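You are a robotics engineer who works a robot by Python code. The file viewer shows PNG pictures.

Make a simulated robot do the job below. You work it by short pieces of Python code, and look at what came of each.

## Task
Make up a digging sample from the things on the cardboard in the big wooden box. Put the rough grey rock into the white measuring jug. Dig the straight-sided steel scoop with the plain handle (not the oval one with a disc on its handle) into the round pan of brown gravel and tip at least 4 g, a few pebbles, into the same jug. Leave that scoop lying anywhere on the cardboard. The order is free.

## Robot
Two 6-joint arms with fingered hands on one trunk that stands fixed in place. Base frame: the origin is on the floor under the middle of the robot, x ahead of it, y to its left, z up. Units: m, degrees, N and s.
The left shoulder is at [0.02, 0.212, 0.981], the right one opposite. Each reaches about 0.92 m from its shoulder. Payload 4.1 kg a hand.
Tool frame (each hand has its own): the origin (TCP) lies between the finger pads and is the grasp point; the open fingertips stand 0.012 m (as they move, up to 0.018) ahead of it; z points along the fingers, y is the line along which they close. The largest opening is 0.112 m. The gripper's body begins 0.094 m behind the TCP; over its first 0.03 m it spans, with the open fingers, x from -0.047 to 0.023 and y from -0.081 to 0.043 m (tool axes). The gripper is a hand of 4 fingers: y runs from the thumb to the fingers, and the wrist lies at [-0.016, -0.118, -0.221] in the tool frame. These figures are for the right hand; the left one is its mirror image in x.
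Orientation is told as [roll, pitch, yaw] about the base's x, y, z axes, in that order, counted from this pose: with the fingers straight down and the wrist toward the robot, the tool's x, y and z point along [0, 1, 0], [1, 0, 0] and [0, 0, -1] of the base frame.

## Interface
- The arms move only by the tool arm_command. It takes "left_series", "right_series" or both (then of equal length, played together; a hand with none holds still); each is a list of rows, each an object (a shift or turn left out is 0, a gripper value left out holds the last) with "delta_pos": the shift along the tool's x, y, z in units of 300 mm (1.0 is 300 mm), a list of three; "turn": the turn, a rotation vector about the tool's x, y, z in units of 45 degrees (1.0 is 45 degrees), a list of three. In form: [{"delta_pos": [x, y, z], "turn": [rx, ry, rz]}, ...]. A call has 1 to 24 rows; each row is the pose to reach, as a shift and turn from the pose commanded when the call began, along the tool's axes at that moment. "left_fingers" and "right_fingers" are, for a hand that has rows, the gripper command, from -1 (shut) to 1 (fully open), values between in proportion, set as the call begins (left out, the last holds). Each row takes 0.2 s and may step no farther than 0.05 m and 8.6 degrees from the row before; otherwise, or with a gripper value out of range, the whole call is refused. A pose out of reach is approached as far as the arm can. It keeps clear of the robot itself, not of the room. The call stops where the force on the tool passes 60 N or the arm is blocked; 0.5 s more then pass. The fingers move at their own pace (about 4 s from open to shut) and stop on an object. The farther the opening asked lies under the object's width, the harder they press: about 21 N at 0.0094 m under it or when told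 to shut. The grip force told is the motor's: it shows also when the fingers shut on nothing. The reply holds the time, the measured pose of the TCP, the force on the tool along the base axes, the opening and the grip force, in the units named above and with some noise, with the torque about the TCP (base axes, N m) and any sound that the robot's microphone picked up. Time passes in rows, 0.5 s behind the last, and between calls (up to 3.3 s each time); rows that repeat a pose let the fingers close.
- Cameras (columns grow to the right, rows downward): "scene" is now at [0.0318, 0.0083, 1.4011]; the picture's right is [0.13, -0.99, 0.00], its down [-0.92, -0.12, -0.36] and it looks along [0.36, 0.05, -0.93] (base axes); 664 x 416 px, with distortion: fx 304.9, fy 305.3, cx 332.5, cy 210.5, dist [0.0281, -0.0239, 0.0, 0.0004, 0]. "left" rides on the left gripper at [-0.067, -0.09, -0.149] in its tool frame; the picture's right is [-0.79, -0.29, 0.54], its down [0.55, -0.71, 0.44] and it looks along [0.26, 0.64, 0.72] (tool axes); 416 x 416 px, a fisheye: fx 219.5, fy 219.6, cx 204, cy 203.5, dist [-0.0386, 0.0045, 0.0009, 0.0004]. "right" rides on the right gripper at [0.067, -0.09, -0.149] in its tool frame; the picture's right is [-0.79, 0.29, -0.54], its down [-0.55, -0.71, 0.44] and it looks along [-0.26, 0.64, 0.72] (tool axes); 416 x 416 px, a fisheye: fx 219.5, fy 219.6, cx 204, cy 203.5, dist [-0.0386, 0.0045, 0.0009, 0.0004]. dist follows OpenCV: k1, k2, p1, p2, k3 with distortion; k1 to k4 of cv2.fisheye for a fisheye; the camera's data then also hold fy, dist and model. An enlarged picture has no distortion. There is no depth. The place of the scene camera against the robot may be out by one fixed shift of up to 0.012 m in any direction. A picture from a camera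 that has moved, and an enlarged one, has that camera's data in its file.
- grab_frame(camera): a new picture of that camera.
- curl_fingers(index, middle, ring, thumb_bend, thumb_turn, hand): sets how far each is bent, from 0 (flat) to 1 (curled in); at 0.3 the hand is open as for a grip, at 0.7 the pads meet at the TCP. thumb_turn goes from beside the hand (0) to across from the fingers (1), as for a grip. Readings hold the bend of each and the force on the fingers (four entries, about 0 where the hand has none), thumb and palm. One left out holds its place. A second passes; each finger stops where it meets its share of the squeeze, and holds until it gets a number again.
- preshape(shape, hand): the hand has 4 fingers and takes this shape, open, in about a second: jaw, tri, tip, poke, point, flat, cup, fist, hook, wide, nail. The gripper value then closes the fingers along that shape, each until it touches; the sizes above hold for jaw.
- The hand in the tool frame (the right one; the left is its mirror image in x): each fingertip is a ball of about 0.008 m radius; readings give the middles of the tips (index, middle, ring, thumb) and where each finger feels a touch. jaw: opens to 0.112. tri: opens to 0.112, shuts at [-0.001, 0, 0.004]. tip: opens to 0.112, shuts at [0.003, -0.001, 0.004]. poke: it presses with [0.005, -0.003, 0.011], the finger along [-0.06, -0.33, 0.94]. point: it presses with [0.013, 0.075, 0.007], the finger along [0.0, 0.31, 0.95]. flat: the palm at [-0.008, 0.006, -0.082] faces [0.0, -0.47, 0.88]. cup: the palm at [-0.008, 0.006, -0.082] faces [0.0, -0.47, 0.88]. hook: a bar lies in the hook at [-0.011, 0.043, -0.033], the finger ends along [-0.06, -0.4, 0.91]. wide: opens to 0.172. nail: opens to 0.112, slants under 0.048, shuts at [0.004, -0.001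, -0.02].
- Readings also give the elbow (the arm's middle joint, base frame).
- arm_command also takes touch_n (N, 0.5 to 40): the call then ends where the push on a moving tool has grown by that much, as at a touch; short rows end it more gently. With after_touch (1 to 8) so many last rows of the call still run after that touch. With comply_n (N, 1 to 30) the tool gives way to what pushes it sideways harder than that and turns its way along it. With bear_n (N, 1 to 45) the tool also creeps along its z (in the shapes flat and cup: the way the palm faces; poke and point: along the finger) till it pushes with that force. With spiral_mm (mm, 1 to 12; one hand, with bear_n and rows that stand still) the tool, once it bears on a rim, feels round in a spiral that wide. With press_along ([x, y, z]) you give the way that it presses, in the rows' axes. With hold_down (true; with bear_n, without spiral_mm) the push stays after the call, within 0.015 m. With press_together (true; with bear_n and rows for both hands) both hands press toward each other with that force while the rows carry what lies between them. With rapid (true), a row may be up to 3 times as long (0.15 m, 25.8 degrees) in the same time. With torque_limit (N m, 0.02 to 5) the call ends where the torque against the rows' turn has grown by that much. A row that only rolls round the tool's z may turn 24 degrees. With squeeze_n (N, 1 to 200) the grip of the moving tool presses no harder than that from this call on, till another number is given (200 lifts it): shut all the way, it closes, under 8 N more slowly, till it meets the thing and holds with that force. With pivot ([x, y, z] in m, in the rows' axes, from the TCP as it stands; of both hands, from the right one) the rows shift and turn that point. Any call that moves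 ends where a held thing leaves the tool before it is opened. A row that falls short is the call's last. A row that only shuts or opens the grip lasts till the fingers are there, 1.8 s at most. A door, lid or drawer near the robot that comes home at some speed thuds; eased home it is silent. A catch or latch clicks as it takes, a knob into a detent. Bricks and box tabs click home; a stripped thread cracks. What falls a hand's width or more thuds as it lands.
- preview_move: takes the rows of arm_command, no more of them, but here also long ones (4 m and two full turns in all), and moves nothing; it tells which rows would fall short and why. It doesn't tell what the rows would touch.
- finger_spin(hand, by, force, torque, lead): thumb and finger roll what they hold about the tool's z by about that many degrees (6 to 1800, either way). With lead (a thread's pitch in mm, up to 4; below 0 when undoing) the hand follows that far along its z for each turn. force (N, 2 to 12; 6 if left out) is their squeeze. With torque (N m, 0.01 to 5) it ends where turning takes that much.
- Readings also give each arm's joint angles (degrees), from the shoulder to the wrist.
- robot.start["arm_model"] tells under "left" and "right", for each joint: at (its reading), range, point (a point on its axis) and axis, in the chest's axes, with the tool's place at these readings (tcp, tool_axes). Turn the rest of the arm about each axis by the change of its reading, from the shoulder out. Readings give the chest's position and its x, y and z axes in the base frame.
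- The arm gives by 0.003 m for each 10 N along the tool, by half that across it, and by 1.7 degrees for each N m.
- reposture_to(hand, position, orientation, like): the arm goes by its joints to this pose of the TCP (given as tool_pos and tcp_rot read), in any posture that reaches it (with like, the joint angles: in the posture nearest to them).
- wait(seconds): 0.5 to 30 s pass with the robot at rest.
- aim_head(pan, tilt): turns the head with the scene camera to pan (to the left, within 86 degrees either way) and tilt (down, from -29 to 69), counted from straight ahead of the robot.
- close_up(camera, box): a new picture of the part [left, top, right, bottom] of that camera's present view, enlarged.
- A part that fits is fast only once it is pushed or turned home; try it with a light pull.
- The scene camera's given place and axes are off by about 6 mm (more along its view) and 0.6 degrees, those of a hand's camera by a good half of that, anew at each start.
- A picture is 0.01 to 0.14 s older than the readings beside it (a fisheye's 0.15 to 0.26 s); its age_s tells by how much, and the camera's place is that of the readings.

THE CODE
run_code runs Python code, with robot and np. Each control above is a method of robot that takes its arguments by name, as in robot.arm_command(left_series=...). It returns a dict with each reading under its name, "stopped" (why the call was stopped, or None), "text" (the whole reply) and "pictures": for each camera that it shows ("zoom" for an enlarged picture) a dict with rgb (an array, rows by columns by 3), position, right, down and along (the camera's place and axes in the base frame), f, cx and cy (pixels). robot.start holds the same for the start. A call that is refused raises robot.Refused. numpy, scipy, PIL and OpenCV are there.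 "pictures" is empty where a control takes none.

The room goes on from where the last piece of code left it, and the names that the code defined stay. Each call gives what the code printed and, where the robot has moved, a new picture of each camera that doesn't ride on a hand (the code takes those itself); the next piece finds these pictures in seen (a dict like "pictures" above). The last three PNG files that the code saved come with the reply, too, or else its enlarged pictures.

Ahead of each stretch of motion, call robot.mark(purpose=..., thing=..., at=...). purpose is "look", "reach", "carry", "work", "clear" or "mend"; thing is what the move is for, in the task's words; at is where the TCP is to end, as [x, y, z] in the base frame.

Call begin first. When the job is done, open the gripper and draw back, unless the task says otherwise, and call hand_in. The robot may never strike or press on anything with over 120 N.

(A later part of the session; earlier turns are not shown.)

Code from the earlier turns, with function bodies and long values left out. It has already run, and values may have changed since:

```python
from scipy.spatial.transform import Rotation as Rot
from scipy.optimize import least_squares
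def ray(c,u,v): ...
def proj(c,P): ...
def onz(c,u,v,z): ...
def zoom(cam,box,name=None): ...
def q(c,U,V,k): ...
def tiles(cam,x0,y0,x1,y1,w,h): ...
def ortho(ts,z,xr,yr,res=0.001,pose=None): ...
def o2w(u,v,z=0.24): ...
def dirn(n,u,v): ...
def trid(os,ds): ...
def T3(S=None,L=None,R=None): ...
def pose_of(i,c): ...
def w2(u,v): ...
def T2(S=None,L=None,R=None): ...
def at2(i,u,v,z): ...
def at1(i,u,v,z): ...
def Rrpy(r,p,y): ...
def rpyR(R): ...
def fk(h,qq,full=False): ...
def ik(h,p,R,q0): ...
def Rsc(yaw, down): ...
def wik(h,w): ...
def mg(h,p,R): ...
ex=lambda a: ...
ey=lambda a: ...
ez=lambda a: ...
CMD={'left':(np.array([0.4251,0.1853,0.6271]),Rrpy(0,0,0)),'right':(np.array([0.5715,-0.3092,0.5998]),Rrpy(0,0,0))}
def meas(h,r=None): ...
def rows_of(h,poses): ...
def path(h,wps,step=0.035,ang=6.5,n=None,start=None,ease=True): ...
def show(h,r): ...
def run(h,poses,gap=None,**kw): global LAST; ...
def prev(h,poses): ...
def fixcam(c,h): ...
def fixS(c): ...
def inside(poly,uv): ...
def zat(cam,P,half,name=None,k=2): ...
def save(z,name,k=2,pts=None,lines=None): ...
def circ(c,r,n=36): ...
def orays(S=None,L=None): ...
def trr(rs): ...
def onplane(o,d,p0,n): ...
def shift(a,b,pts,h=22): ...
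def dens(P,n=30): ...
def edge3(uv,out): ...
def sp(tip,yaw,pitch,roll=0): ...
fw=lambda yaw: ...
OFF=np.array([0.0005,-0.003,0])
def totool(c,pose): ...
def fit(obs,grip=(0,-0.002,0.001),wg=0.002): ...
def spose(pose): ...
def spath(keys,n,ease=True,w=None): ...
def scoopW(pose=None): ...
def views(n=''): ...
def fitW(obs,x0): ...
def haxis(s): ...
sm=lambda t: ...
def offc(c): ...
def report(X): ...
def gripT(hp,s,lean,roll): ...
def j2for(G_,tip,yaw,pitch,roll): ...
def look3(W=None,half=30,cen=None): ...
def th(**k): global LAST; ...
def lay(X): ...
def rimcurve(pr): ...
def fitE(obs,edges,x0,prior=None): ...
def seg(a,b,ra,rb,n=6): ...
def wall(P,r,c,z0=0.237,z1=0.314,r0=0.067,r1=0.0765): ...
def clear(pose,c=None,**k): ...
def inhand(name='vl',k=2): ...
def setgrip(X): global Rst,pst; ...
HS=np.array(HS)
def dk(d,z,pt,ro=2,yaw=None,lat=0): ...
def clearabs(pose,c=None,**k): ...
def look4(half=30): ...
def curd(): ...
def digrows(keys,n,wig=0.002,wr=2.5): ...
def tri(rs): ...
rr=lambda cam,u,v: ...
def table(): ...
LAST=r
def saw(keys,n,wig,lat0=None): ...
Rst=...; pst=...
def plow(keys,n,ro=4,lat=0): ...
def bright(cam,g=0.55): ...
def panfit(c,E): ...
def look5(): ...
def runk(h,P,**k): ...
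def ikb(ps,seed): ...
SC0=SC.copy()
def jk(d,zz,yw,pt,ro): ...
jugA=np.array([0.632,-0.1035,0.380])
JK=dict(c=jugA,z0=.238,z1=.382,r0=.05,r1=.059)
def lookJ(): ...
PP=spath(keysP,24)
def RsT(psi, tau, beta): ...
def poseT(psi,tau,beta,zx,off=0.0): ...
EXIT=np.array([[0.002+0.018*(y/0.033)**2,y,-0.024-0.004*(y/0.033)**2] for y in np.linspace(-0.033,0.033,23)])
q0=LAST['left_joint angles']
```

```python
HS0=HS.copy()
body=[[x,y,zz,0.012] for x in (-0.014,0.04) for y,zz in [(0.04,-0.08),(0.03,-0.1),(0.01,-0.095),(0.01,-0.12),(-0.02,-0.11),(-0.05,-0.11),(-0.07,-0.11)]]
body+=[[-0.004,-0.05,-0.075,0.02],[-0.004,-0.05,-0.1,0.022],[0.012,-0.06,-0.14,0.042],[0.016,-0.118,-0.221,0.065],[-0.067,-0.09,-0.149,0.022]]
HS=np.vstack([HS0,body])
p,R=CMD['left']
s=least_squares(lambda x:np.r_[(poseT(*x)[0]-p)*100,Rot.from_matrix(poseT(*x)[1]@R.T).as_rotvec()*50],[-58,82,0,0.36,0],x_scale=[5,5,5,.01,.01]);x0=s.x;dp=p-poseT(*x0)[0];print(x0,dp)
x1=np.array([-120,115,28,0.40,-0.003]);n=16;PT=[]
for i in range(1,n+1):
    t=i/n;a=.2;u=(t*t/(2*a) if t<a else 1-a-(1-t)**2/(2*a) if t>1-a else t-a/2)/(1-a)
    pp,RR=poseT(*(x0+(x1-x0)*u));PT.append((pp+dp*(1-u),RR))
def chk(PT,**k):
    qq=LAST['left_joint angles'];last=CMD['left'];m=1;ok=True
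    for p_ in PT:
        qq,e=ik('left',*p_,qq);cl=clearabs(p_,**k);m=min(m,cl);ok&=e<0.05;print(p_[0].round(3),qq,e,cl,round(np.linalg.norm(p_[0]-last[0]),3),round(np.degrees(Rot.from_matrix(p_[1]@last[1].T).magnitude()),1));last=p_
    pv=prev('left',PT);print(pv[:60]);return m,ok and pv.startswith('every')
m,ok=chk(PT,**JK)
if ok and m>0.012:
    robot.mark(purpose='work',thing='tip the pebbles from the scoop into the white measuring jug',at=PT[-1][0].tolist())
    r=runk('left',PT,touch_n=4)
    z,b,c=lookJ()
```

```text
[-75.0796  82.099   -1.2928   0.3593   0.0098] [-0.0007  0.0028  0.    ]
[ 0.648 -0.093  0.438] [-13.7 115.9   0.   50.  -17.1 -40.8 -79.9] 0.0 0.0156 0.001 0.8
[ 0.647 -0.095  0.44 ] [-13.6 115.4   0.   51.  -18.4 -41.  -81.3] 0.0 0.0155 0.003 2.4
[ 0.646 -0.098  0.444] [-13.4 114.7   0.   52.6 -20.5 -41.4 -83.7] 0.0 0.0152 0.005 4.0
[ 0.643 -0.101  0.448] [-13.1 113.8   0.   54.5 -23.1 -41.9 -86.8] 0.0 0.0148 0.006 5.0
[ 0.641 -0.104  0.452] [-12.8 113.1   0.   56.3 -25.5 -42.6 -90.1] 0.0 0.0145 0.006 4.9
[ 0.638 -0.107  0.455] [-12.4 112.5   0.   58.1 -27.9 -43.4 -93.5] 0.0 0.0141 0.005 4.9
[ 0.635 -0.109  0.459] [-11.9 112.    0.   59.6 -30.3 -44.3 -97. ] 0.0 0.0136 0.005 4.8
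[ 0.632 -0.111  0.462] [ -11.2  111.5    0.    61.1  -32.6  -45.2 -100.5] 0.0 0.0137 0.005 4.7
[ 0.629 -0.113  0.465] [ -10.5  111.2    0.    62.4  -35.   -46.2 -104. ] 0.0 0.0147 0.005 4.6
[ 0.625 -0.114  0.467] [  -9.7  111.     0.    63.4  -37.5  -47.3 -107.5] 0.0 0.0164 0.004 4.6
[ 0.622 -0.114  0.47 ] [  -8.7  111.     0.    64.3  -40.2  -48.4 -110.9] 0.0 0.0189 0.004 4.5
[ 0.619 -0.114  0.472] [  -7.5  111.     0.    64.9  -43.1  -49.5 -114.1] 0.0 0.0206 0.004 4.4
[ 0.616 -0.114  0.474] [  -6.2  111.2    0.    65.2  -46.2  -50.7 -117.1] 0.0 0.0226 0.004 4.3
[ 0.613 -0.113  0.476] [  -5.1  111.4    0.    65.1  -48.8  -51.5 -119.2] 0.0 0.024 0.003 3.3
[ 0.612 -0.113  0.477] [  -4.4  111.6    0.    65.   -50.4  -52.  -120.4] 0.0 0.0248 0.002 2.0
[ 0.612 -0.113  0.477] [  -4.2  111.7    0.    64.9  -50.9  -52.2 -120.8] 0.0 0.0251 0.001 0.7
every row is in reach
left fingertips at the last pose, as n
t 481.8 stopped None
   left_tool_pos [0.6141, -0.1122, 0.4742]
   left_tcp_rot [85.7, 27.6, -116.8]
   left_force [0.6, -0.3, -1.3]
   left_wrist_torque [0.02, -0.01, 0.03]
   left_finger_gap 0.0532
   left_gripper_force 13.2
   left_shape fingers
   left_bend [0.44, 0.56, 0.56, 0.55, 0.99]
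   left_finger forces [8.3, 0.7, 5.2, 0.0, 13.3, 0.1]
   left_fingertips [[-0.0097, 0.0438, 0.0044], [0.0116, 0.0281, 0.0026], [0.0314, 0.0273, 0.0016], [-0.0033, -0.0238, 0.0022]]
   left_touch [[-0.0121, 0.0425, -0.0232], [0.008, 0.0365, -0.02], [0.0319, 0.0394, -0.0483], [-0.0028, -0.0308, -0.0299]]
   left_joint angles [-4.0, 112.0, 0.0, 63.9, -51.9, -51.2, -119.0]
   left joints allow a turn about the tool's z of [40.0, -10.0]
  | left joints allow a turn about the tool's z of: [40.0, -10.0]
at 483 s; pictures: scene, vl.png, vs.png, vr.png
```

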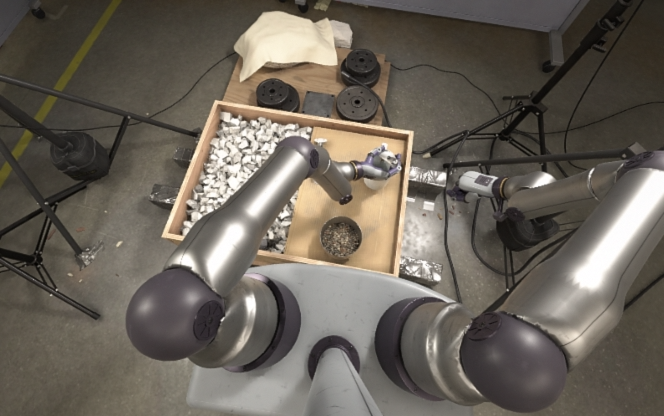

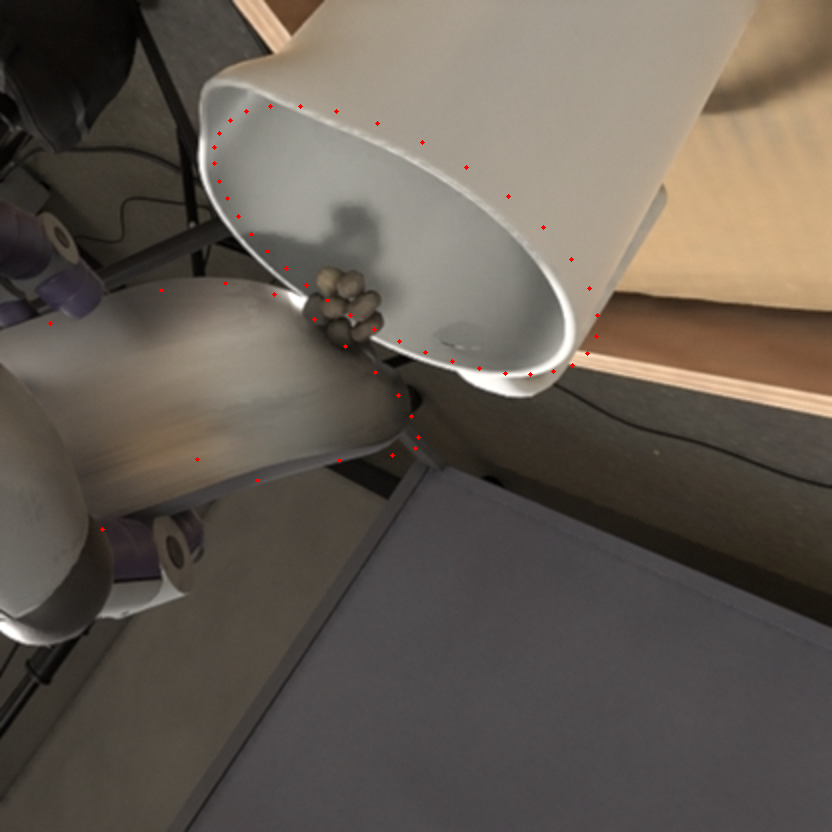

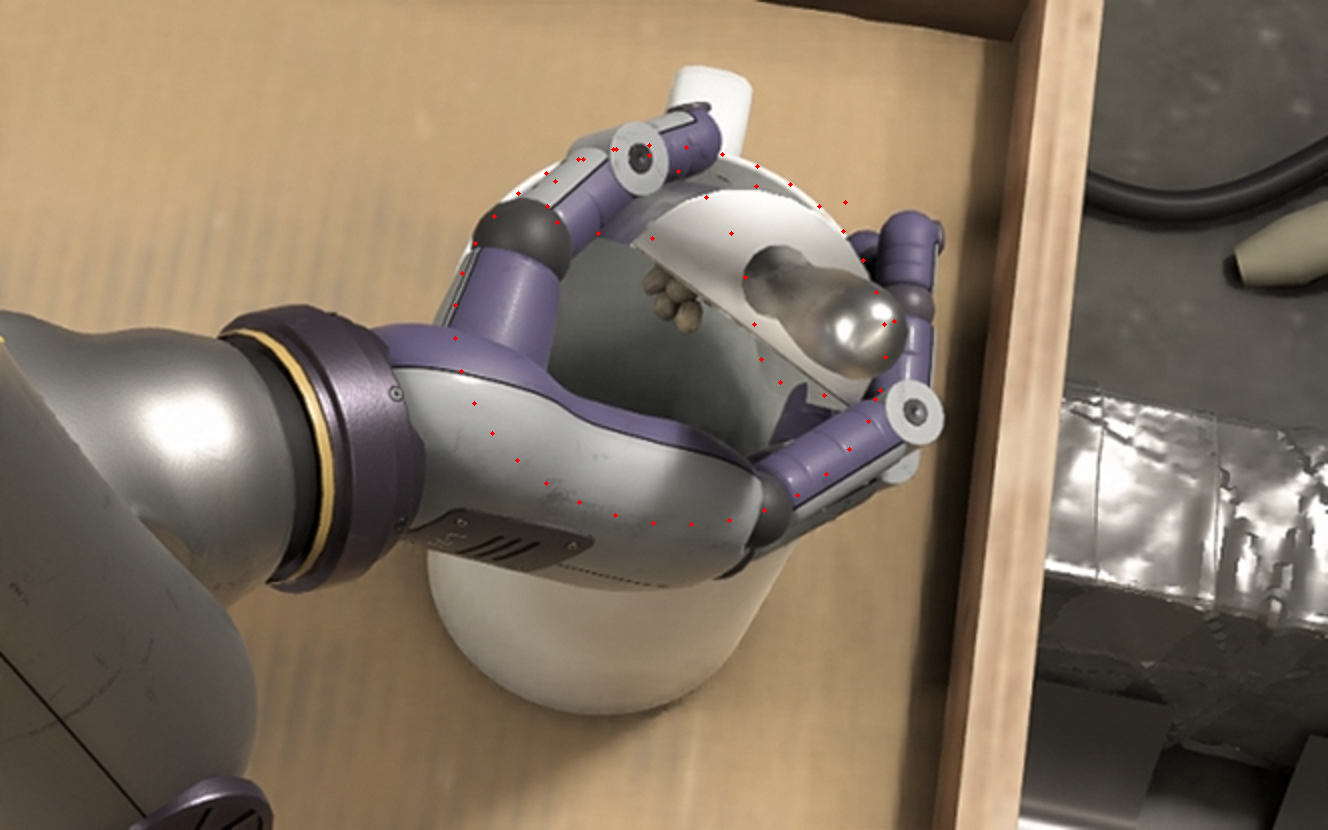

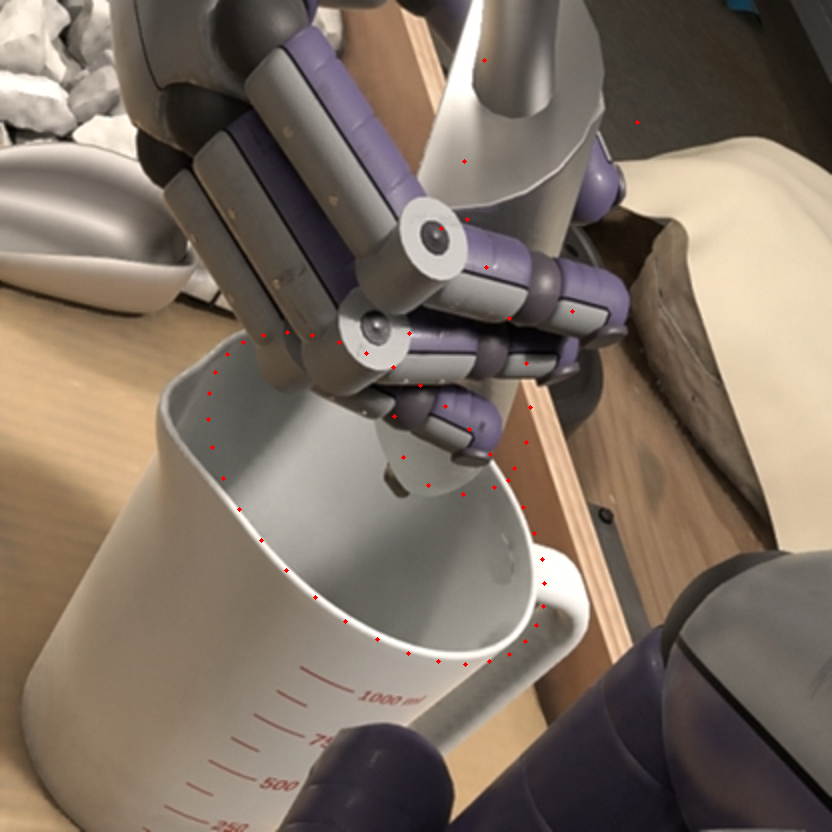

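```python
z2=fixcam(zoom('left',[165,120,365,320]),'left')
A=np.asarray(z['rgb']).astype(float)[130:178,148:196].mean(2);B=np.asarray(z2['rgb']).astype(float)[130:178,148:196].mean(2);cc=np.corrcoef(A.ravel(),B.ravel())[0,1];print('same',cc)
PS=[poseT(-121,121,29,0.432,-0.003),poseT(-120,116,28,0.403,-0.003),poseT(-122,122,30,0.434,-0.003),poseT(-121,118,29,0.405,-0.003)]
m,ok=chk(PS,**JK)
if cc>0.85 and ok and m>0.015:
    robot.mark(purpose='work',thing='shake the last pebbles from the scoop into the white measuring jug',at=PS[-1][0].tolist())
    r=runk('left',PS)
z,b,c=lookJ()
```

```text
same 0.9959146615317466
[ 0.605 -0.109  0.507] [  -3.6  109.1    0.    71.4  -50.   -59.5 -127.7] 0.0 0.0498 0.031 6.1
[ 0.61  -0.112  0.48 ] [  -4.   111.7    0.    65.4  -50.9  -53.4 -121.7] 0.0 0.0272 0.028 5.1
[ 0.604 -0.108  0.508] [  -3.3  109.2    0.    71.5  -50.6  -60.1 -129.1] 0.0 0.0515 0.029 6.3
[ 0.608 -0.111  0.481] [  -3.3  112.3    0.    65.2  -51.6  -55.  -123.8] 0.0 0.0287 0.028 4.1
every row is in reach
left fingertips at the last pose, as n
t 488.4 stopped None
   left_tool_pos [0.6112, -0.1117, 0.4782]
   left_tcp_rot [89.7, 28.4, -115.4]
   left_force [0.9, 0.4, -1.1]
   left_wrist_torque [0.04, -0.03, 0.0]
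   left_finger_gap 0.0532
   left_gripper_force 13.3
   left_shape fingers
   left_bend [0.44, 0.56, 0.56, 0.55, 0.99]
   left_finger forces [8.4, 0.8, 5.0, 0.0, 13.4, 0.0]
   left_fingertips [[-0.0097, 0.0438, 0.0044], [0.0116, 0.0281, 0.0026], [0.0314, 0.0273, 0.0016], [-0.0033, -0.0238, 0.0022]]
   left_touch [[-0.0124, 0.0422, -0.0223], [0.0083, 0.0365, -0.02], [0.0313, 0.0394, -0.0478], [-0.0038, -0.0307, -0.0306]]
   left_joint angles [-3.2, 112.9, 0.0, 63.7, -52.3, -54.2, -122.2]
   left joints allow a turn about the tool's z of [30.0, -10.0]
  | left joints allow a turn about the tool's z of: [30.0, -10.0]
Traceback (most recent call last):
  File "code123", line 8, in <module>
    z,b,c=lookJ()
          ~~~~~^^
  File "code118", line 6, in lookJ
    c=offc(zat('scene',np.r_[jugA[:2],0.36],30));save(c,'vs',2,W)
           ~~~^^^^^^^^^^^^^^^^^^^^^^^^^^^^^^^^^
  File "code17", line 13, in zat
    z=fixS(z) if cam=='scene' else fixcam(z,cam)
      ~~~~^^^
  File "code14", line 11, in fixS
    def fixS(c): d=dict(c); d.update(PS); return d
                            ~~~~~~~~^^^^
TypeError: unhashable type: 'numpy.ndarray'
at 489 s; pictures: scene, vl.png
```

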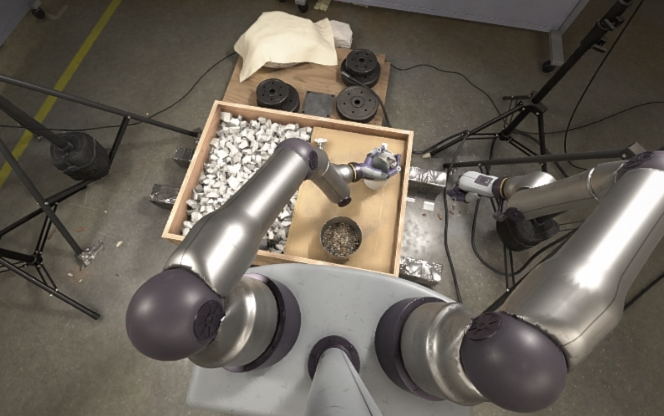

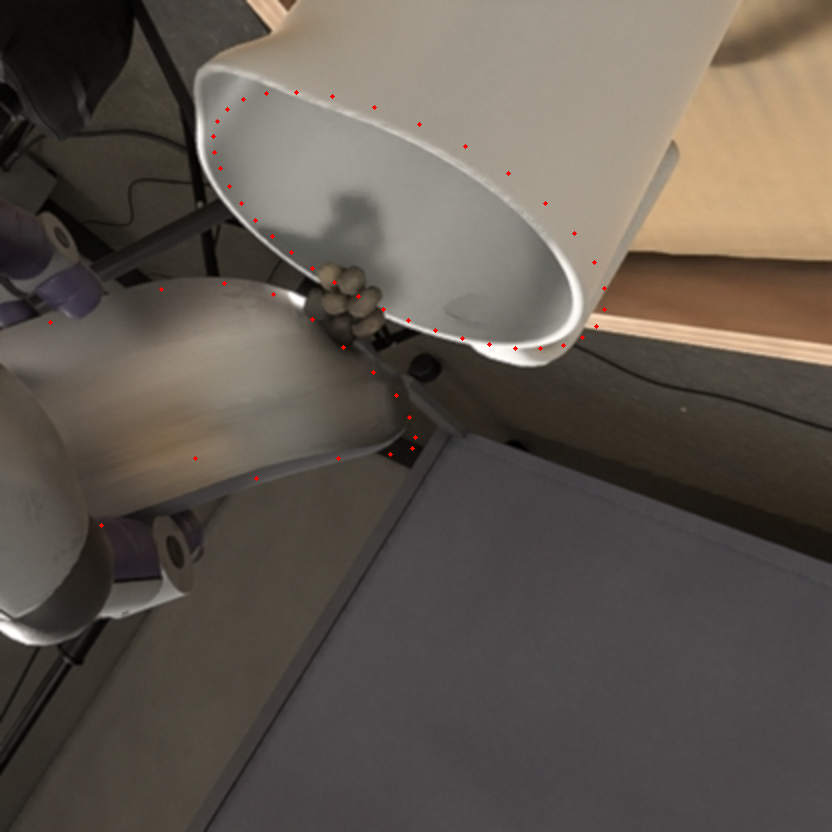

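```python
PS={k:np.array(c[k]) for k in ('position','right','down','along')};PS['position']=PS['position']-OFF
p,R=CMD['left']
SH=[(p+[0,0,h],R) for h in [0.035,0.075,0.095,0.008,0.05,0.03]]
m,ok=chk(SH,**JK)
if ok and m>0.025:
    robot.mark(purpose='work',thing='shake the last pebbles from the scoop into the white measuring jug',at=SH[-1][0].tolist())
    r=runk('left',SH,rapid=True)
z,b,c=lookJ()
```

```text
[ 0.608 -0.111  0.516] [  -5.3  105.9    0.    74.7  -48.   -57.  -126.7] 0.0 0.0564 0.035 0.0
[ 0.608 -0.111  0.556] [  -7.4   99.4    0.    83.5  -44.8  -58.6 -128.5] 0.0 0.0923 0.04 0.0
[ 0.608 -0.111  0.576] [  -8.5   96.3    0.    87.3  -43.5  -59.1 -129.1] 0.0 0.111 0.02 0.0
[ 0.608 -0.111  0.489] [  -3.7  110.8    0.    67.6  -50.7  -55.5 -124.6] 0.0 0.0344 0.087 0.0
[ 0.608 -0.111  0.531] [  -6.1  103.4    0.    78.2  -46.7  -57.7 -127.5] 0.0 0.0697 0.042 0.0
[ 0.608 -0.111  0.511] [  -5.   106.8    0.    73.5  -48.4  -56.7 -126.3] 0.0 0.0522 0.02 0.0
every row is in reach
left fingertips at the last pose, as n
t 494.3 stopped None
   left_tool_pos [0.6115, -0.1103, 0.5081]
   left_tcp_rot [89.3, 28.5, -115.6]
   left_force [0.1, -0.7, -1.2]
   left_wrist_torque [0.01, -0.02, 0.02]
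   left_finger_gap 0.0532
   left_gripper_force 14.1
   left_shape fingers
   left_bend [0.44, 0.56, 0.56, 0.55, 0.99]
   left_finger forces [8.3, 0.6, 5.2, 0.0, 13.6, 0.0]
   left_fingertips [[-0.0097, 0.0438, 0.0044], [0.0116, 0.0281, 0.0026], [0.0314, 0.0273, 0.0016], [-0.004, -0.0242, 0.0021]]
   left_touch [[-0.0117, 0.0432, -0.0224], [0.0081, 0.0354, -0.0195], [0.0315, 0.0388, -0.048], [-0.0037, -0.031, -0.0303]]
   left_joint angles [-4.9, 107.0, 0.0, 72.6, -48.8, -55.8, -125.0]
   left joints allow a turn about the tool's z of [30.0, -30.0]
  | left joints allow a turn about the tool's z of: [30.0, -30.0]
at 496 s; pictures: scene, vl.png, vs.png, vr.png
```

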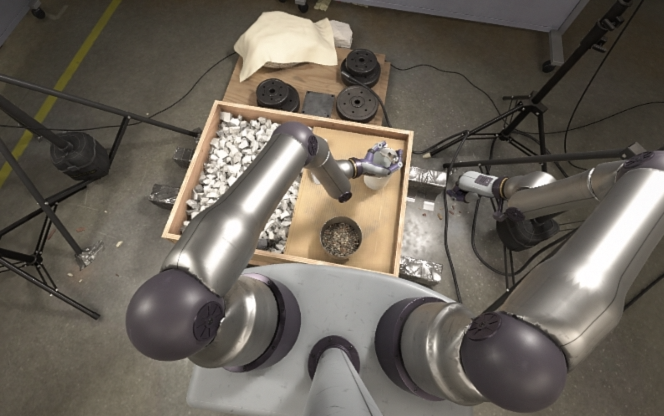

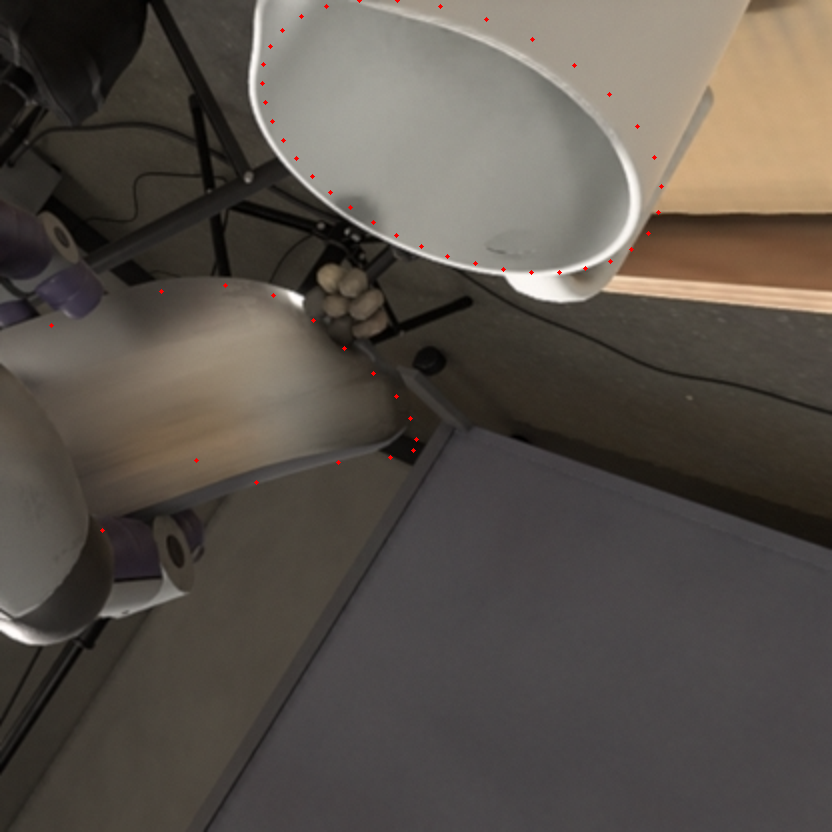

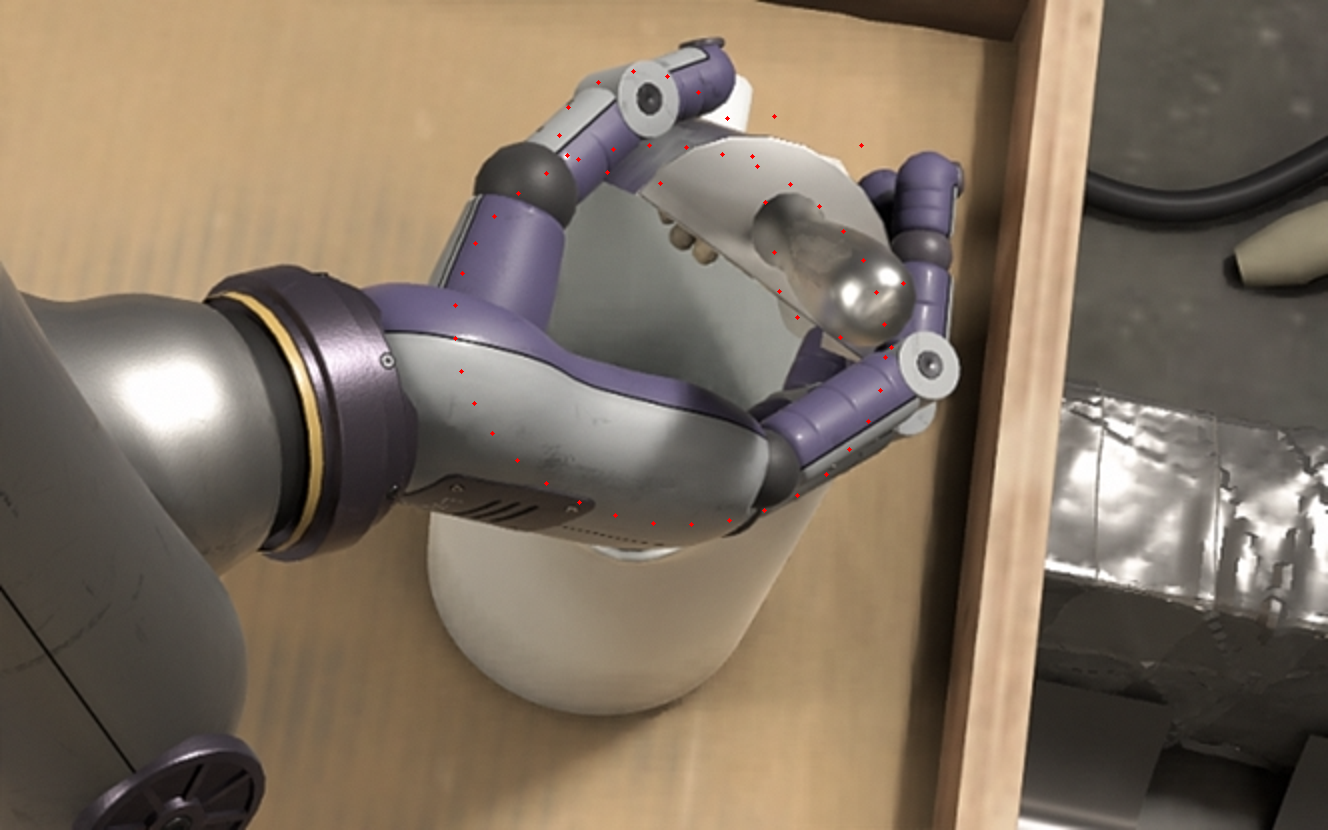

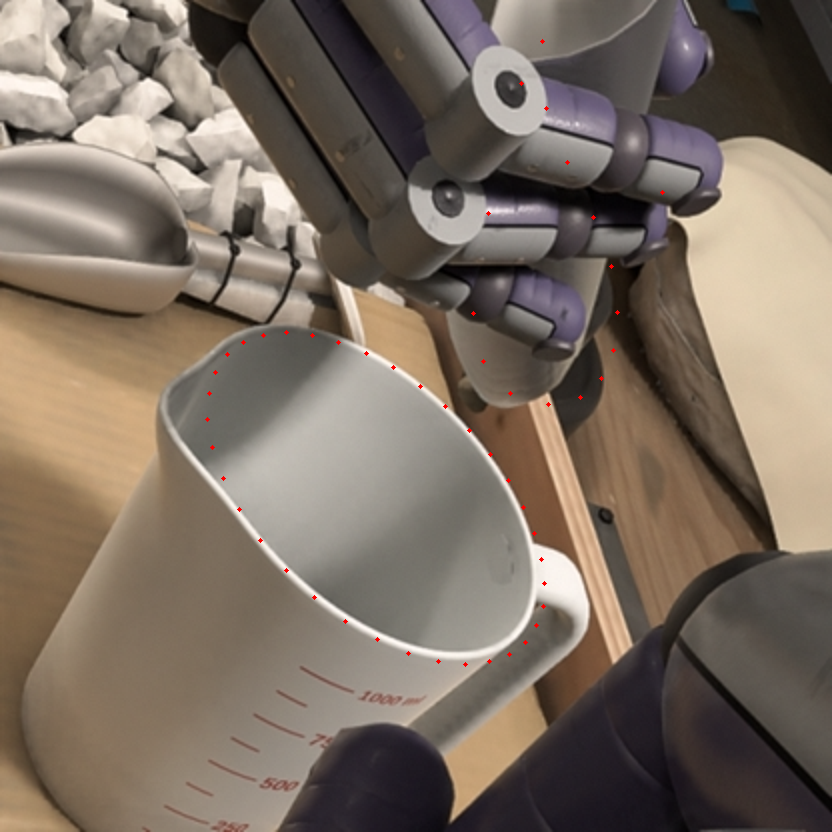

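```python
p,R=meas('left');Rs=R@Rst.T;tip=p-Rs@pst
ctr=tip+Rs@[0.002,0.015,-0.02]
z=fixcam(zoom('left',[215,165,285,235]),'left');save(bright(z,.6),'vl',2,None)
c=offc(zat('scene',ctr,9));save(bright(c,.6),'vs',2,None)
b=offc(zat('right',ctr,14));save(bright(b,.6),'vr',2,None)
print(p-CMD['left'][0],ctr)
```

```text
[ 0.0035  0.0006 -0.0026] [ 0.6459 -0.1026  0.4307]
at 500 s; pictures: vl.png, vs.png, vr.png
```

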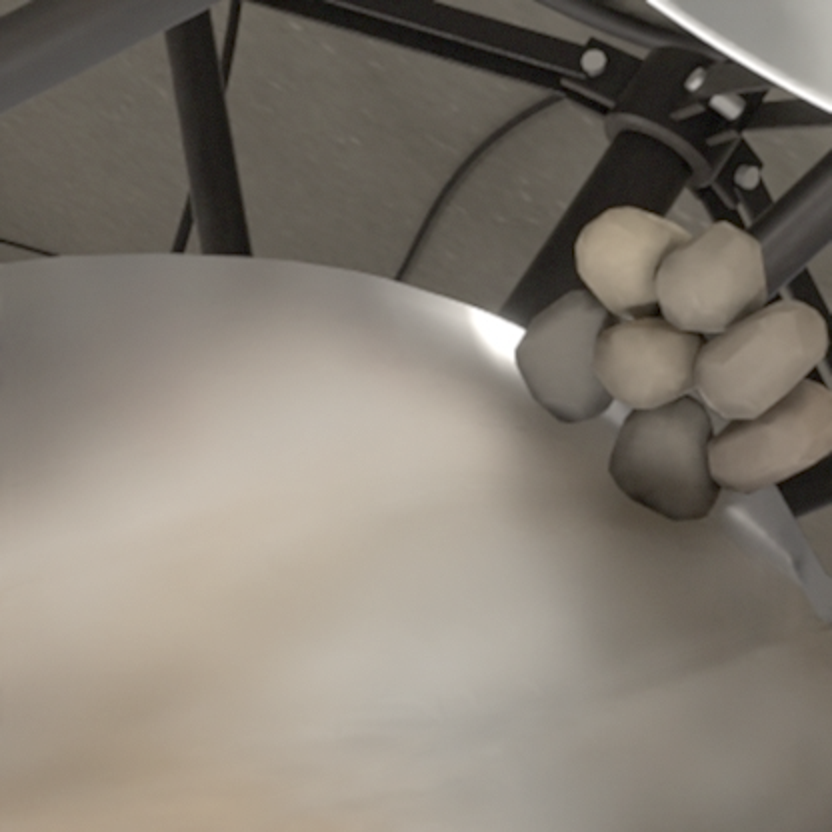

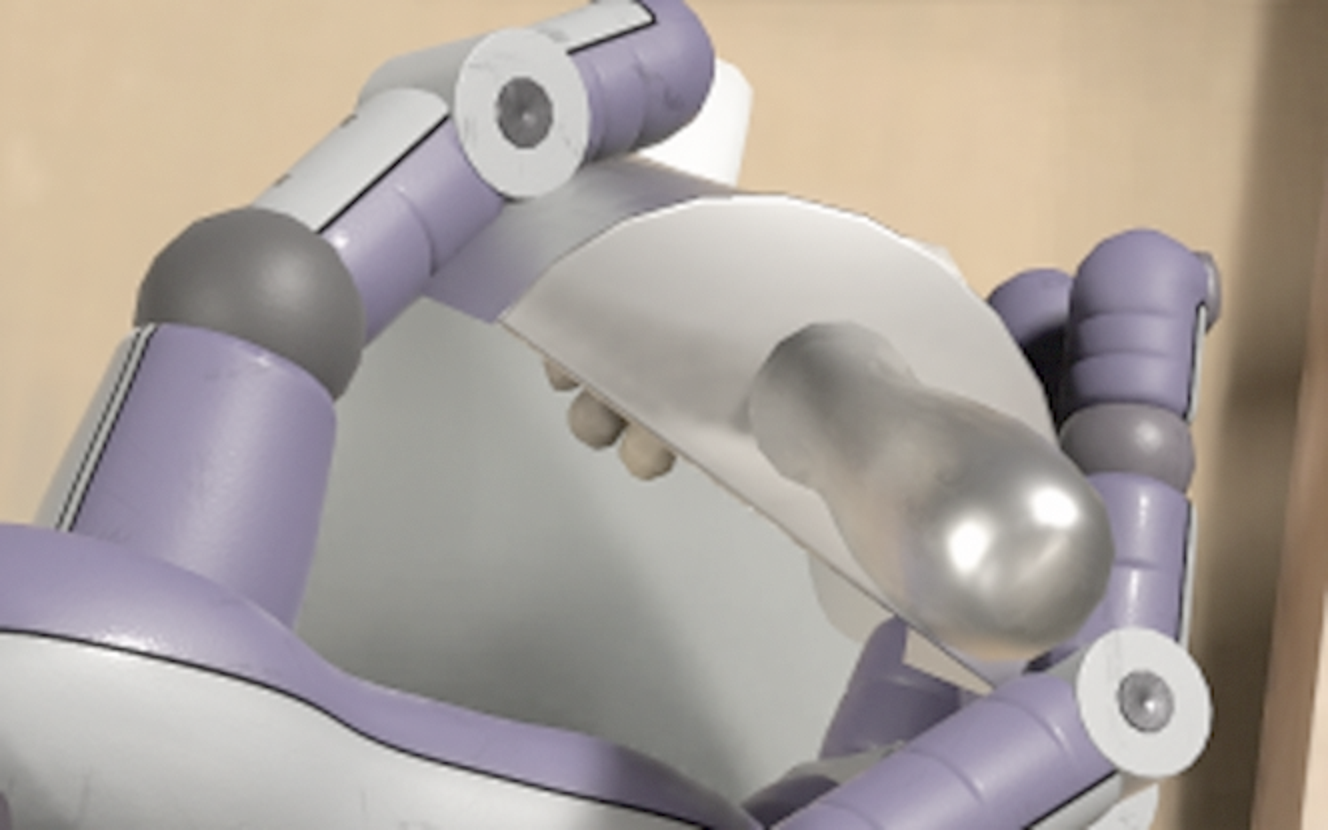

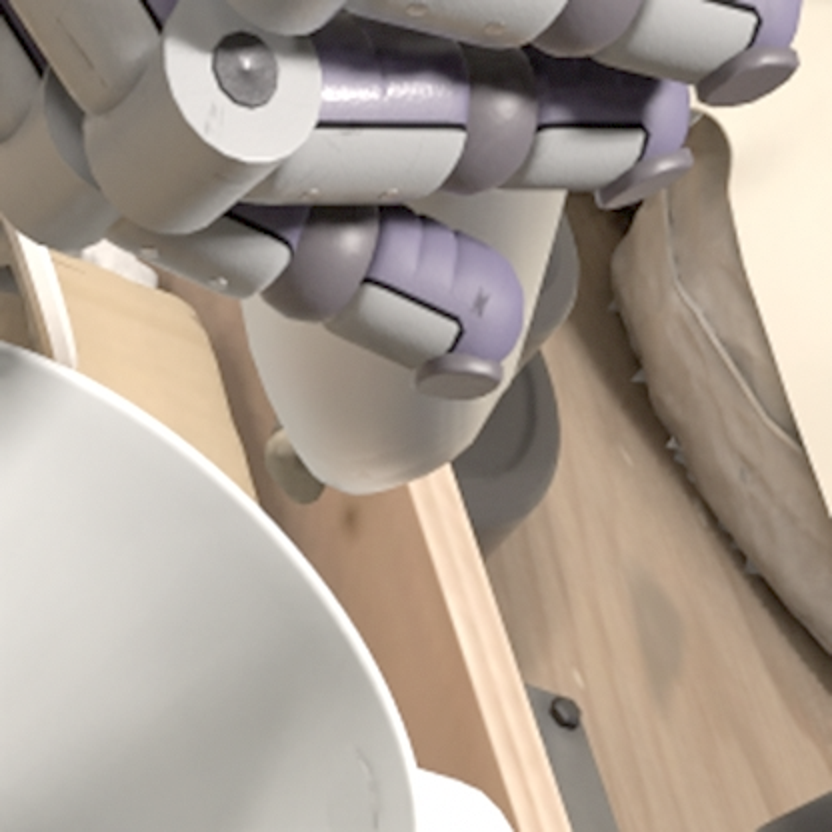

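```python
pe=[tri([rr(z,632,260),rr(c,647,450),rr(b,303,466)]),tri([rr(z,712,279),rr(c,597,418)]),tri([rr(z,762,358),rr(c,571,362)])]
for P_,e in pe: print(P_,e,(Rs.T@(P_-tip)).round(4))
PEB=np.array([Rs.T@(P_-tip) for P_,e in pe])
# signed room of points to the jug's wall (negative = into the wall), and rim distance
def room(Pw,r):
    rho=np.hypot(Pw[:,0]-jugA[0],Pw[:,1]-jugA[1]);A=np.array([0.049,0.238]);B=np.array([0.058,0.381]);Q=np.c_[rho,Pw[:,2]]
    t_=np.clip((Q-A)@(B-A)/((B-A)@(B-A)),0,1);D=Q-A-t_[:,None]*(B-A);d=np.linalg.norm(D,axis=1)
    return np.where((t_<1)&(D[:,0]>0),-d,d)-r,d-r
res=[]
for tau in [60,70,80,90,100]:
  for beta in [-10,0,15,30]:
    for dpsi in [-20,-10,0,10,20,30,40]:
      for zc in [0.372,0.365]:
        Rs_=RsT(-90,tau,beta);u=fw(-90+dpsi);tip_=np.r_[jugA[:2],zc]+u*0.053-Rs_@PEB[1]
        pp=tip_+Rs_@pst;RR=Rs_@Rst
        res.append((round(min(room(SC0[:,:3]@Rs_.T+tip_,SC0[:,3])[0].min(),room(HS[:,:3]@RR.T+pp,HS[:,3])[1].min()),4),tau,beta,dpsi,zc,round(room(SC0[:,:3]@Rs_.T+tip_,SC0[:,3])[0].min(),4),round(room(HS[:,:3]@RR.T+pp,HS[:,3])[1].min(),4),room(PEB@Rs_.T+tip_,0.004)[0].round(4).tolist()))
for tau in [60,70,80,90,100]:
    for zc in [0.372,0.365]:
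        print(sorted([x for x in res if x[1]==tau and x[4]==zc],reverse=True)[0])
```

```text
[ 0.6296 -0.1073  0.4261] [0.0014, 0.0013, 0.0015] [ 0.009   0.0253 -0.0324]
[ 0.632  -0.0998  0.4275] [0.0006, 0.0006] [ 0.0072  0.0176 -0.0334]
[ 0.6369 -0.0958  0.431 ] [0.0007, 0.0007] [ 0.0062  0.0113 -0.0298]
(np.float64(0.0119), 60, 0, 20, 0.372, np.float64(0.0119), np.float64(0.0325), [-0.0011, 0.0004, 0.0045])
(np.float64(0.0115), 60, 0, 20, 0.365, np.float64(0.0115), np.float64(0.026), [-0.0015, -0.0, 0.0041])
(np.float64(0.0111), 70, 30, -10, 0.372, np.float64(0.0111), np.float64(0.0275), [0.0011, 0.0004, 0.0031])
(np.float64(0.0105), 70, 0, 20, 0.365, np.float64(0.0105), np.float64(0.0373), [-0.0017, -0.0, 0.0045])
(np.float64(0.0114), 80, -10, 30, 0.372, np.float64(0.0114), np.float64(0.0412), [-0.0022, 0.0004, 0.0058])
(np.float64(0.009), 80, 0, 20, 0.365, np.float64(0.009), np.float64(0.0431), [-0.0019, -0.0, 0.0049])
(np.float64(0.012), 90, -10, 30, 0.372, np.float64(0.012), np.float64(0.0474), [-0.0026, 0.0004, 0.0062])
(np.float64(0.0071), 90, 0, 20, 0.365, np.float64(0.0071), np.float64(0.0454), [-0.0022, -0.0, 0.0051])
(np.float64(0.0115), 100, 30, -20, 0.372, np.float64(0.0115), np.float64(0.0365), [0.0037, 0.0004, 0.0011])
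(np.float64(0.0065), 100, 15, 0, 0.365, np.float64(0.0065), np.float64(0.04), [0.0003, -0.0, 0.003])
at 500 s; pictures: none, as the robot has not moved
```

```python
def wp(psi,tau,beta,wd,rad,zc):
    Rs_=RsT(psi,tau,beta);tip_=np.r_[jugA[:2],zc]+fw(wd)*rad-Rs_@PEB[1];return tip_+Rs_@pst,Rs_@Rst
def rooms(ps):
    pp,RR=ps;Rs_=RR@Rst.T;tip_=pp-Rs_@pst
    return round(float(room(SC0[:,:3]@Rs_.T+tip_,SC0[:,3])[0].min()),4),round(float(room(HS[:,:3]@RR.T+pp,HS[:,3])[1].min()),4),room(PEB@Rs_.T+tip_,0.004)[0].round(4).tolist()
for tau in [100,106,112,118]:
  for beta,psi in [(29,-125),(40,-135),(50,-140)]:
    for dpsi in [-15,-25,-35]:
        ps=wp(psi,tau,beta,psi+dpsi,0.053,0.369);qq,e=ik('left',*ps,LAST['left_joint angles']);print(tau,beta,psi,dpsi,rooms(ps),qq,e)
```

```text
100 29 -125 -15 (0.0081, 0.0345, [0.0028, 0.0002, 0.0015]) [  -1.6  106.1    0.    70.1  -61.4  -37.7 -110.8] 0.0
100 29 -125 -25 (0.0074, 0.0346, [0.0041, 0.0002, 0.0003]) [  -0.6  106.3    0.    68.4  -64.2  -37.1 -108.6] 0.0
100 29 -125 -35 (0.0029, 0.0347, [0.0052, 0.0002, -0.0008]) [   0.2  106.7    0.    66.1  -67.2  -36.5 -105.8] 0.0
100 40 -135 -15 (0.0036, 0.0244, [0.0029, 0.0002, 0.0016]) [  -3.   105.7    0.    70.5  -60.8  -32.5 -122.7] 0.0
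100 40 -135 -25 (0.0089, 0.0241, [0.0041, 0.0002, 0.0005]) [  -2.1  106.1    0.    68.5  -64.   -31.8 -119.9] 0.0
100 40 -135 -35 (0.0078, 0.0238, [0.0051, 0.0002, -0.0006]) [  -1.4  106.7    0.    66.   -67.7  -31.1 -116.5] 0.0
100 50 -140 -15 (0.0007, 0.0144, [0.0029, 0.0002, 0.0017]) [  -6.5  106.5    0.    71.3  -47.7  -30.8 -141. ] 0.0
100 50 -140 -25 (0.0056, 0.0135, [0.0039, 0.0002, 0.0007]) [  -5.7  106.8    0.    69.4  -50.5  -29.8 -138.6] 0.0
100 50 -140 -35 (0.0081, 0.0127, [0.0048, 0.0002, -0.0002]) [  -5.   107.3    0.    67.2  -53.7  -28.8 -135.6] 0.0
106 29 -125 -15 (0.0073, 0.035, [0.003, 0.0002, 0.0012]) [   0.6  107.8    0.    70.8  -60.1  -44.3 -117.6] 0.0
106 29 -125 -25 (0.0086, 0.0343, [0.0043, 0.0002, 0.0001]) [   1.5  108.     0.    69.1  -62.3  -43.6 -115.6] 0.0
106 29 -125 -35 (0.0059, 0.0336, [0.0054, 0.0002, -0.001]) [   2.3  108.3    0.    66.9  -64.8  -42.9 -113.2] 0.0
106 40 -135 -15 (0.0024, 0.0255, [0.0033, 0.0002, 0.0012]) [  -0.4  107.4    0.    71.   -60.   -39.4 -128.4] 0.0
106 40 -135 -25 (0.0075, 0.0244, [0.0044, 0.0002, 0.0002]) [   0.4  107.7    0.    69.1  -62.7  -38.6 -126. ] 0.0
106 40 -135 -35 (0.0083, 0.0233, [0.0054, 0.0002, -0.0009]) [   1.   108.2    0.    66.6  -65.5  -37.8 -123.2] 0.0
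106 50 -140 -15 (0.0, 0.0161, [0.0034, 0.0002, 0.0012]) [  -3.4  108.2    0.    71.8  -49.3  -38.2 -144.1] 0.0
106 50 -140 -25 (0.0046, 0.0143, [0.0044, 0.0002, 0.0003]) [  -2.7  108.5    0.    70.   -51.7  -37.2 -142. ] 0.0
106 50 -140 -35 (0.0065, 0.0127, [0.0052, 0.0002, -0.0006]) [  -2.2  108.9    0.    67.7  -54.3  -36.1 -139.5] 0.0
112 29 -125 -15 (0.0068, 0.0354, [0.0032, 0.0002, 0.0009]) [   3.2  110.3    0.    69.9  -61.1  -50.5 -122.3] 0.0
112 29 -125 -25 (0.0083, 0.034, [0.0044, 0.0002, -0.0002]) [   4.1  110.5    0.    68.2  -63.1  -49.8 -120.5] 0.0
112 29 -125 -35 (0.0075, 0.0326, [0.0056, 0.0002, -0.0013]) [   4.8  110.8    0.    66.   -65.2  -49.  -118.3] 0.0
112 40 -135 -15 (0.0013, 0.0266, [0.0036, 0.0002, 0.0008]) [   2.7  109.8    0.    70.   -61.8  -45.8 -132.1] 0.0
112 40 -135 -25 (0.006, 0.0246, [0.0047, 0.0002, -0.0002]) [   3.4  110.1    0.    68.   -64.   -45.  -129.9] 0.0
112 40 -135 -35 (0.0094, 0.0227, [0.0057, 0.0002, -0.0012]) [   3.9  110.6    0.    65.5  -66.4  -44.2 -127.3] 0.0
112 50 -140 -15 (-0.001, 0.0176, [0.0038, 0.0002, 0.0008]) [  -0.1  110.6    0.    70.8  -52.7  -44.9 -146. ] 0.0
112 50 -140 -25 (0.0034, 0.0151, [0.0048, 0.0002, -0.0001]) [   0.6  110.8    0.    68.9  -54.8  -43.8 -144. ] 0.0
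112 50 -140 -35 (0.0049, 0.0126, [0.0056, 0.0002, -0.001]) [   1.   111.3    0.    66.5  -56.9  -42.8 -141.6] 0.0
118 29 -125 -15 (0.0063, 0.0357, [0.0034, 0.0002, 0.0006]) [   6.2  113.6    0.    67.1  -63.8  -56.1 -125.5] 0.0
118 29 -125 -25 (0.0069, 0.0337, [0.0046, 0.0002, -0.0005]) [   7.   113.7    0.    65.3  -65.6  -55.4 -123.7] 0.0
118 29 -125 -35 (0.0086, 0.0317, [0.0057, 0.0002, -0.0015]) [   7.5  114.1    0.    63.   -67.5  -54.6 -121.5] 0.0
118 40 -135 -15 (0.0007, 0.0275, [0.0039, 0.0002, 0.0004]) [   6.   113.     0.    67.2  -65.2  -51.7 -134.1] 0.0
118 40 -135 -25 (0.0046, 0.0249, [0.005, 0.0002, -0.0006]) [   6.6  113.3    0.    65.   -67.2  -50.9 -131.9] 0.0
118 40 -135 -35 (0.0096, 0.0223, [0.006, 0.0002, -0.0015]) [   7.   113.9    0.    62.3  -69.2  -50.1 -129.3] 0.0
118 50 -140 -15 (-0.002, 0.019, [0.0043, 0.0002, 0.0003]) [   3.5  113.7    0.    68.1  -57.2  -50.8 -146.7] 0.0
118 50 -140 -25 (0.0023, 0.0158, [0.0052, 0.0002, -0.0006]) [   4.   114.     0.    65.9  -59.1  -49.8 -144.6] 0.0
118 50 -140 -35 (0.0033, 0.0126, [0.006, 0.0002, -0.0014]) [   4.4  114.5    0.    63.4  -61.   -48.8 -142.3] 0.0
at 500 s; pictures: none, as the robot has not moved
```

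```python
p,R=CMD['left'];Rs_=R@Rst.T;w0=p+Rs_@(PEB[1]-pst);off=np.array([0.003,0.0005,-0.0028])
u=fw(-152);J0=np.r_[jugA[:2],0]
pts=[w0+(J0+u*0.03+[0,0,0.37]-off-w0)*np.array([a,a,b_]) for a,b_ in [(0.05,0.12),(0.2,0.38),(0.42,0.66),(0.7,0.88),(1,1)]]+[J0+u*rad+[0,0,zc]-off for rad,zc in [(0.04,0.368),(0.047,0.368),(0.052,0.368),(0.0555,0.369),(0.058,0.371)]]
PW=[]
for i,w_ in enumerate(pts):
    s=min(1,(i+1)/5);Rs_=RsT(-121-4*s,118-6*s,29+2*s);PW.append((w_-Rs_@(PEB[1]-pst),Rs_@Rst))
print([rooms((p_[0]+off,p_[1]))[:2] for p_ in PW])
pv=prev('left',PW);print(pv[:40])
if pv.startswith('every') and min(min(rooms((p_[0]+off,p_[1]))[:2]) for p_ in PW)>0.002:
    robot.mark(purpose='work',thing='brush the last pebbles off the scoop into the white measuring jug',at=PW[-1][0].tolist())
    r=runk('left',PW,touch_n=2);print(rooms(meas('left')))
z,b,c=lookJ()
```

```text
[(0.0614, 0.0762), (0.0482, 0.0624), (0.036, 0.0479), (0.0279, 0.0367), (0.0204, 0.0308), (0.0152, 0.0297), (0.0119, 0.0304), (0.0085, 0.0311), (0.0071, 0.0324), (0.008, 0.0346)]
every row is in reach
left fingertips at
t 508.1 stopped None
   left_tool_pos [0.5887, -0.0687, 0.4512]
   left_tcp_rot [82.6, 30.7, -122.4]
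   left_force [0.3, -0.5, 0.1]
   left_wrist_torque [0.0, -0.01, 0.0]
   left_finger_gap 0.0532
   left_gripper_force 13.9
   left_shape fingers
   left_bend [0.44, 0.56, 0.56, 0.55, 0.99]
   left_finger forces [8.6, 0.8, 5.2, 0.0, 13.5, 0.1]
   left_fingertips [[-0.0097, 0.0438, 0.0044], [0.0116, 0.0281, 0.0026], [0.0314, 0.0273, 0.0016], [-0.004, -0.0242, 0.0021]]
   left_touch [[-0.0117, 0.0431, -0.0235], [0.0076, 0.0362, -0.0195], [0.0317, 0.0388, -0.0481], [-0.0043, -0.0304, -0.0297]]
   left_joint angles [3.1, 109.0, 0.0, 71.4, -59.0, -49.5, -124.2]
   left joints allow a turn about the tool's z of [30.0, -20.0]
  | left joints allow a turn about the tool's z of: [30.0, -20.0]
(0.0077, 0.0345, [-0.0001, -0.0046, -0.0051])
at 510 s; pictures: scene, vl.png, vs.png, vr.png
```

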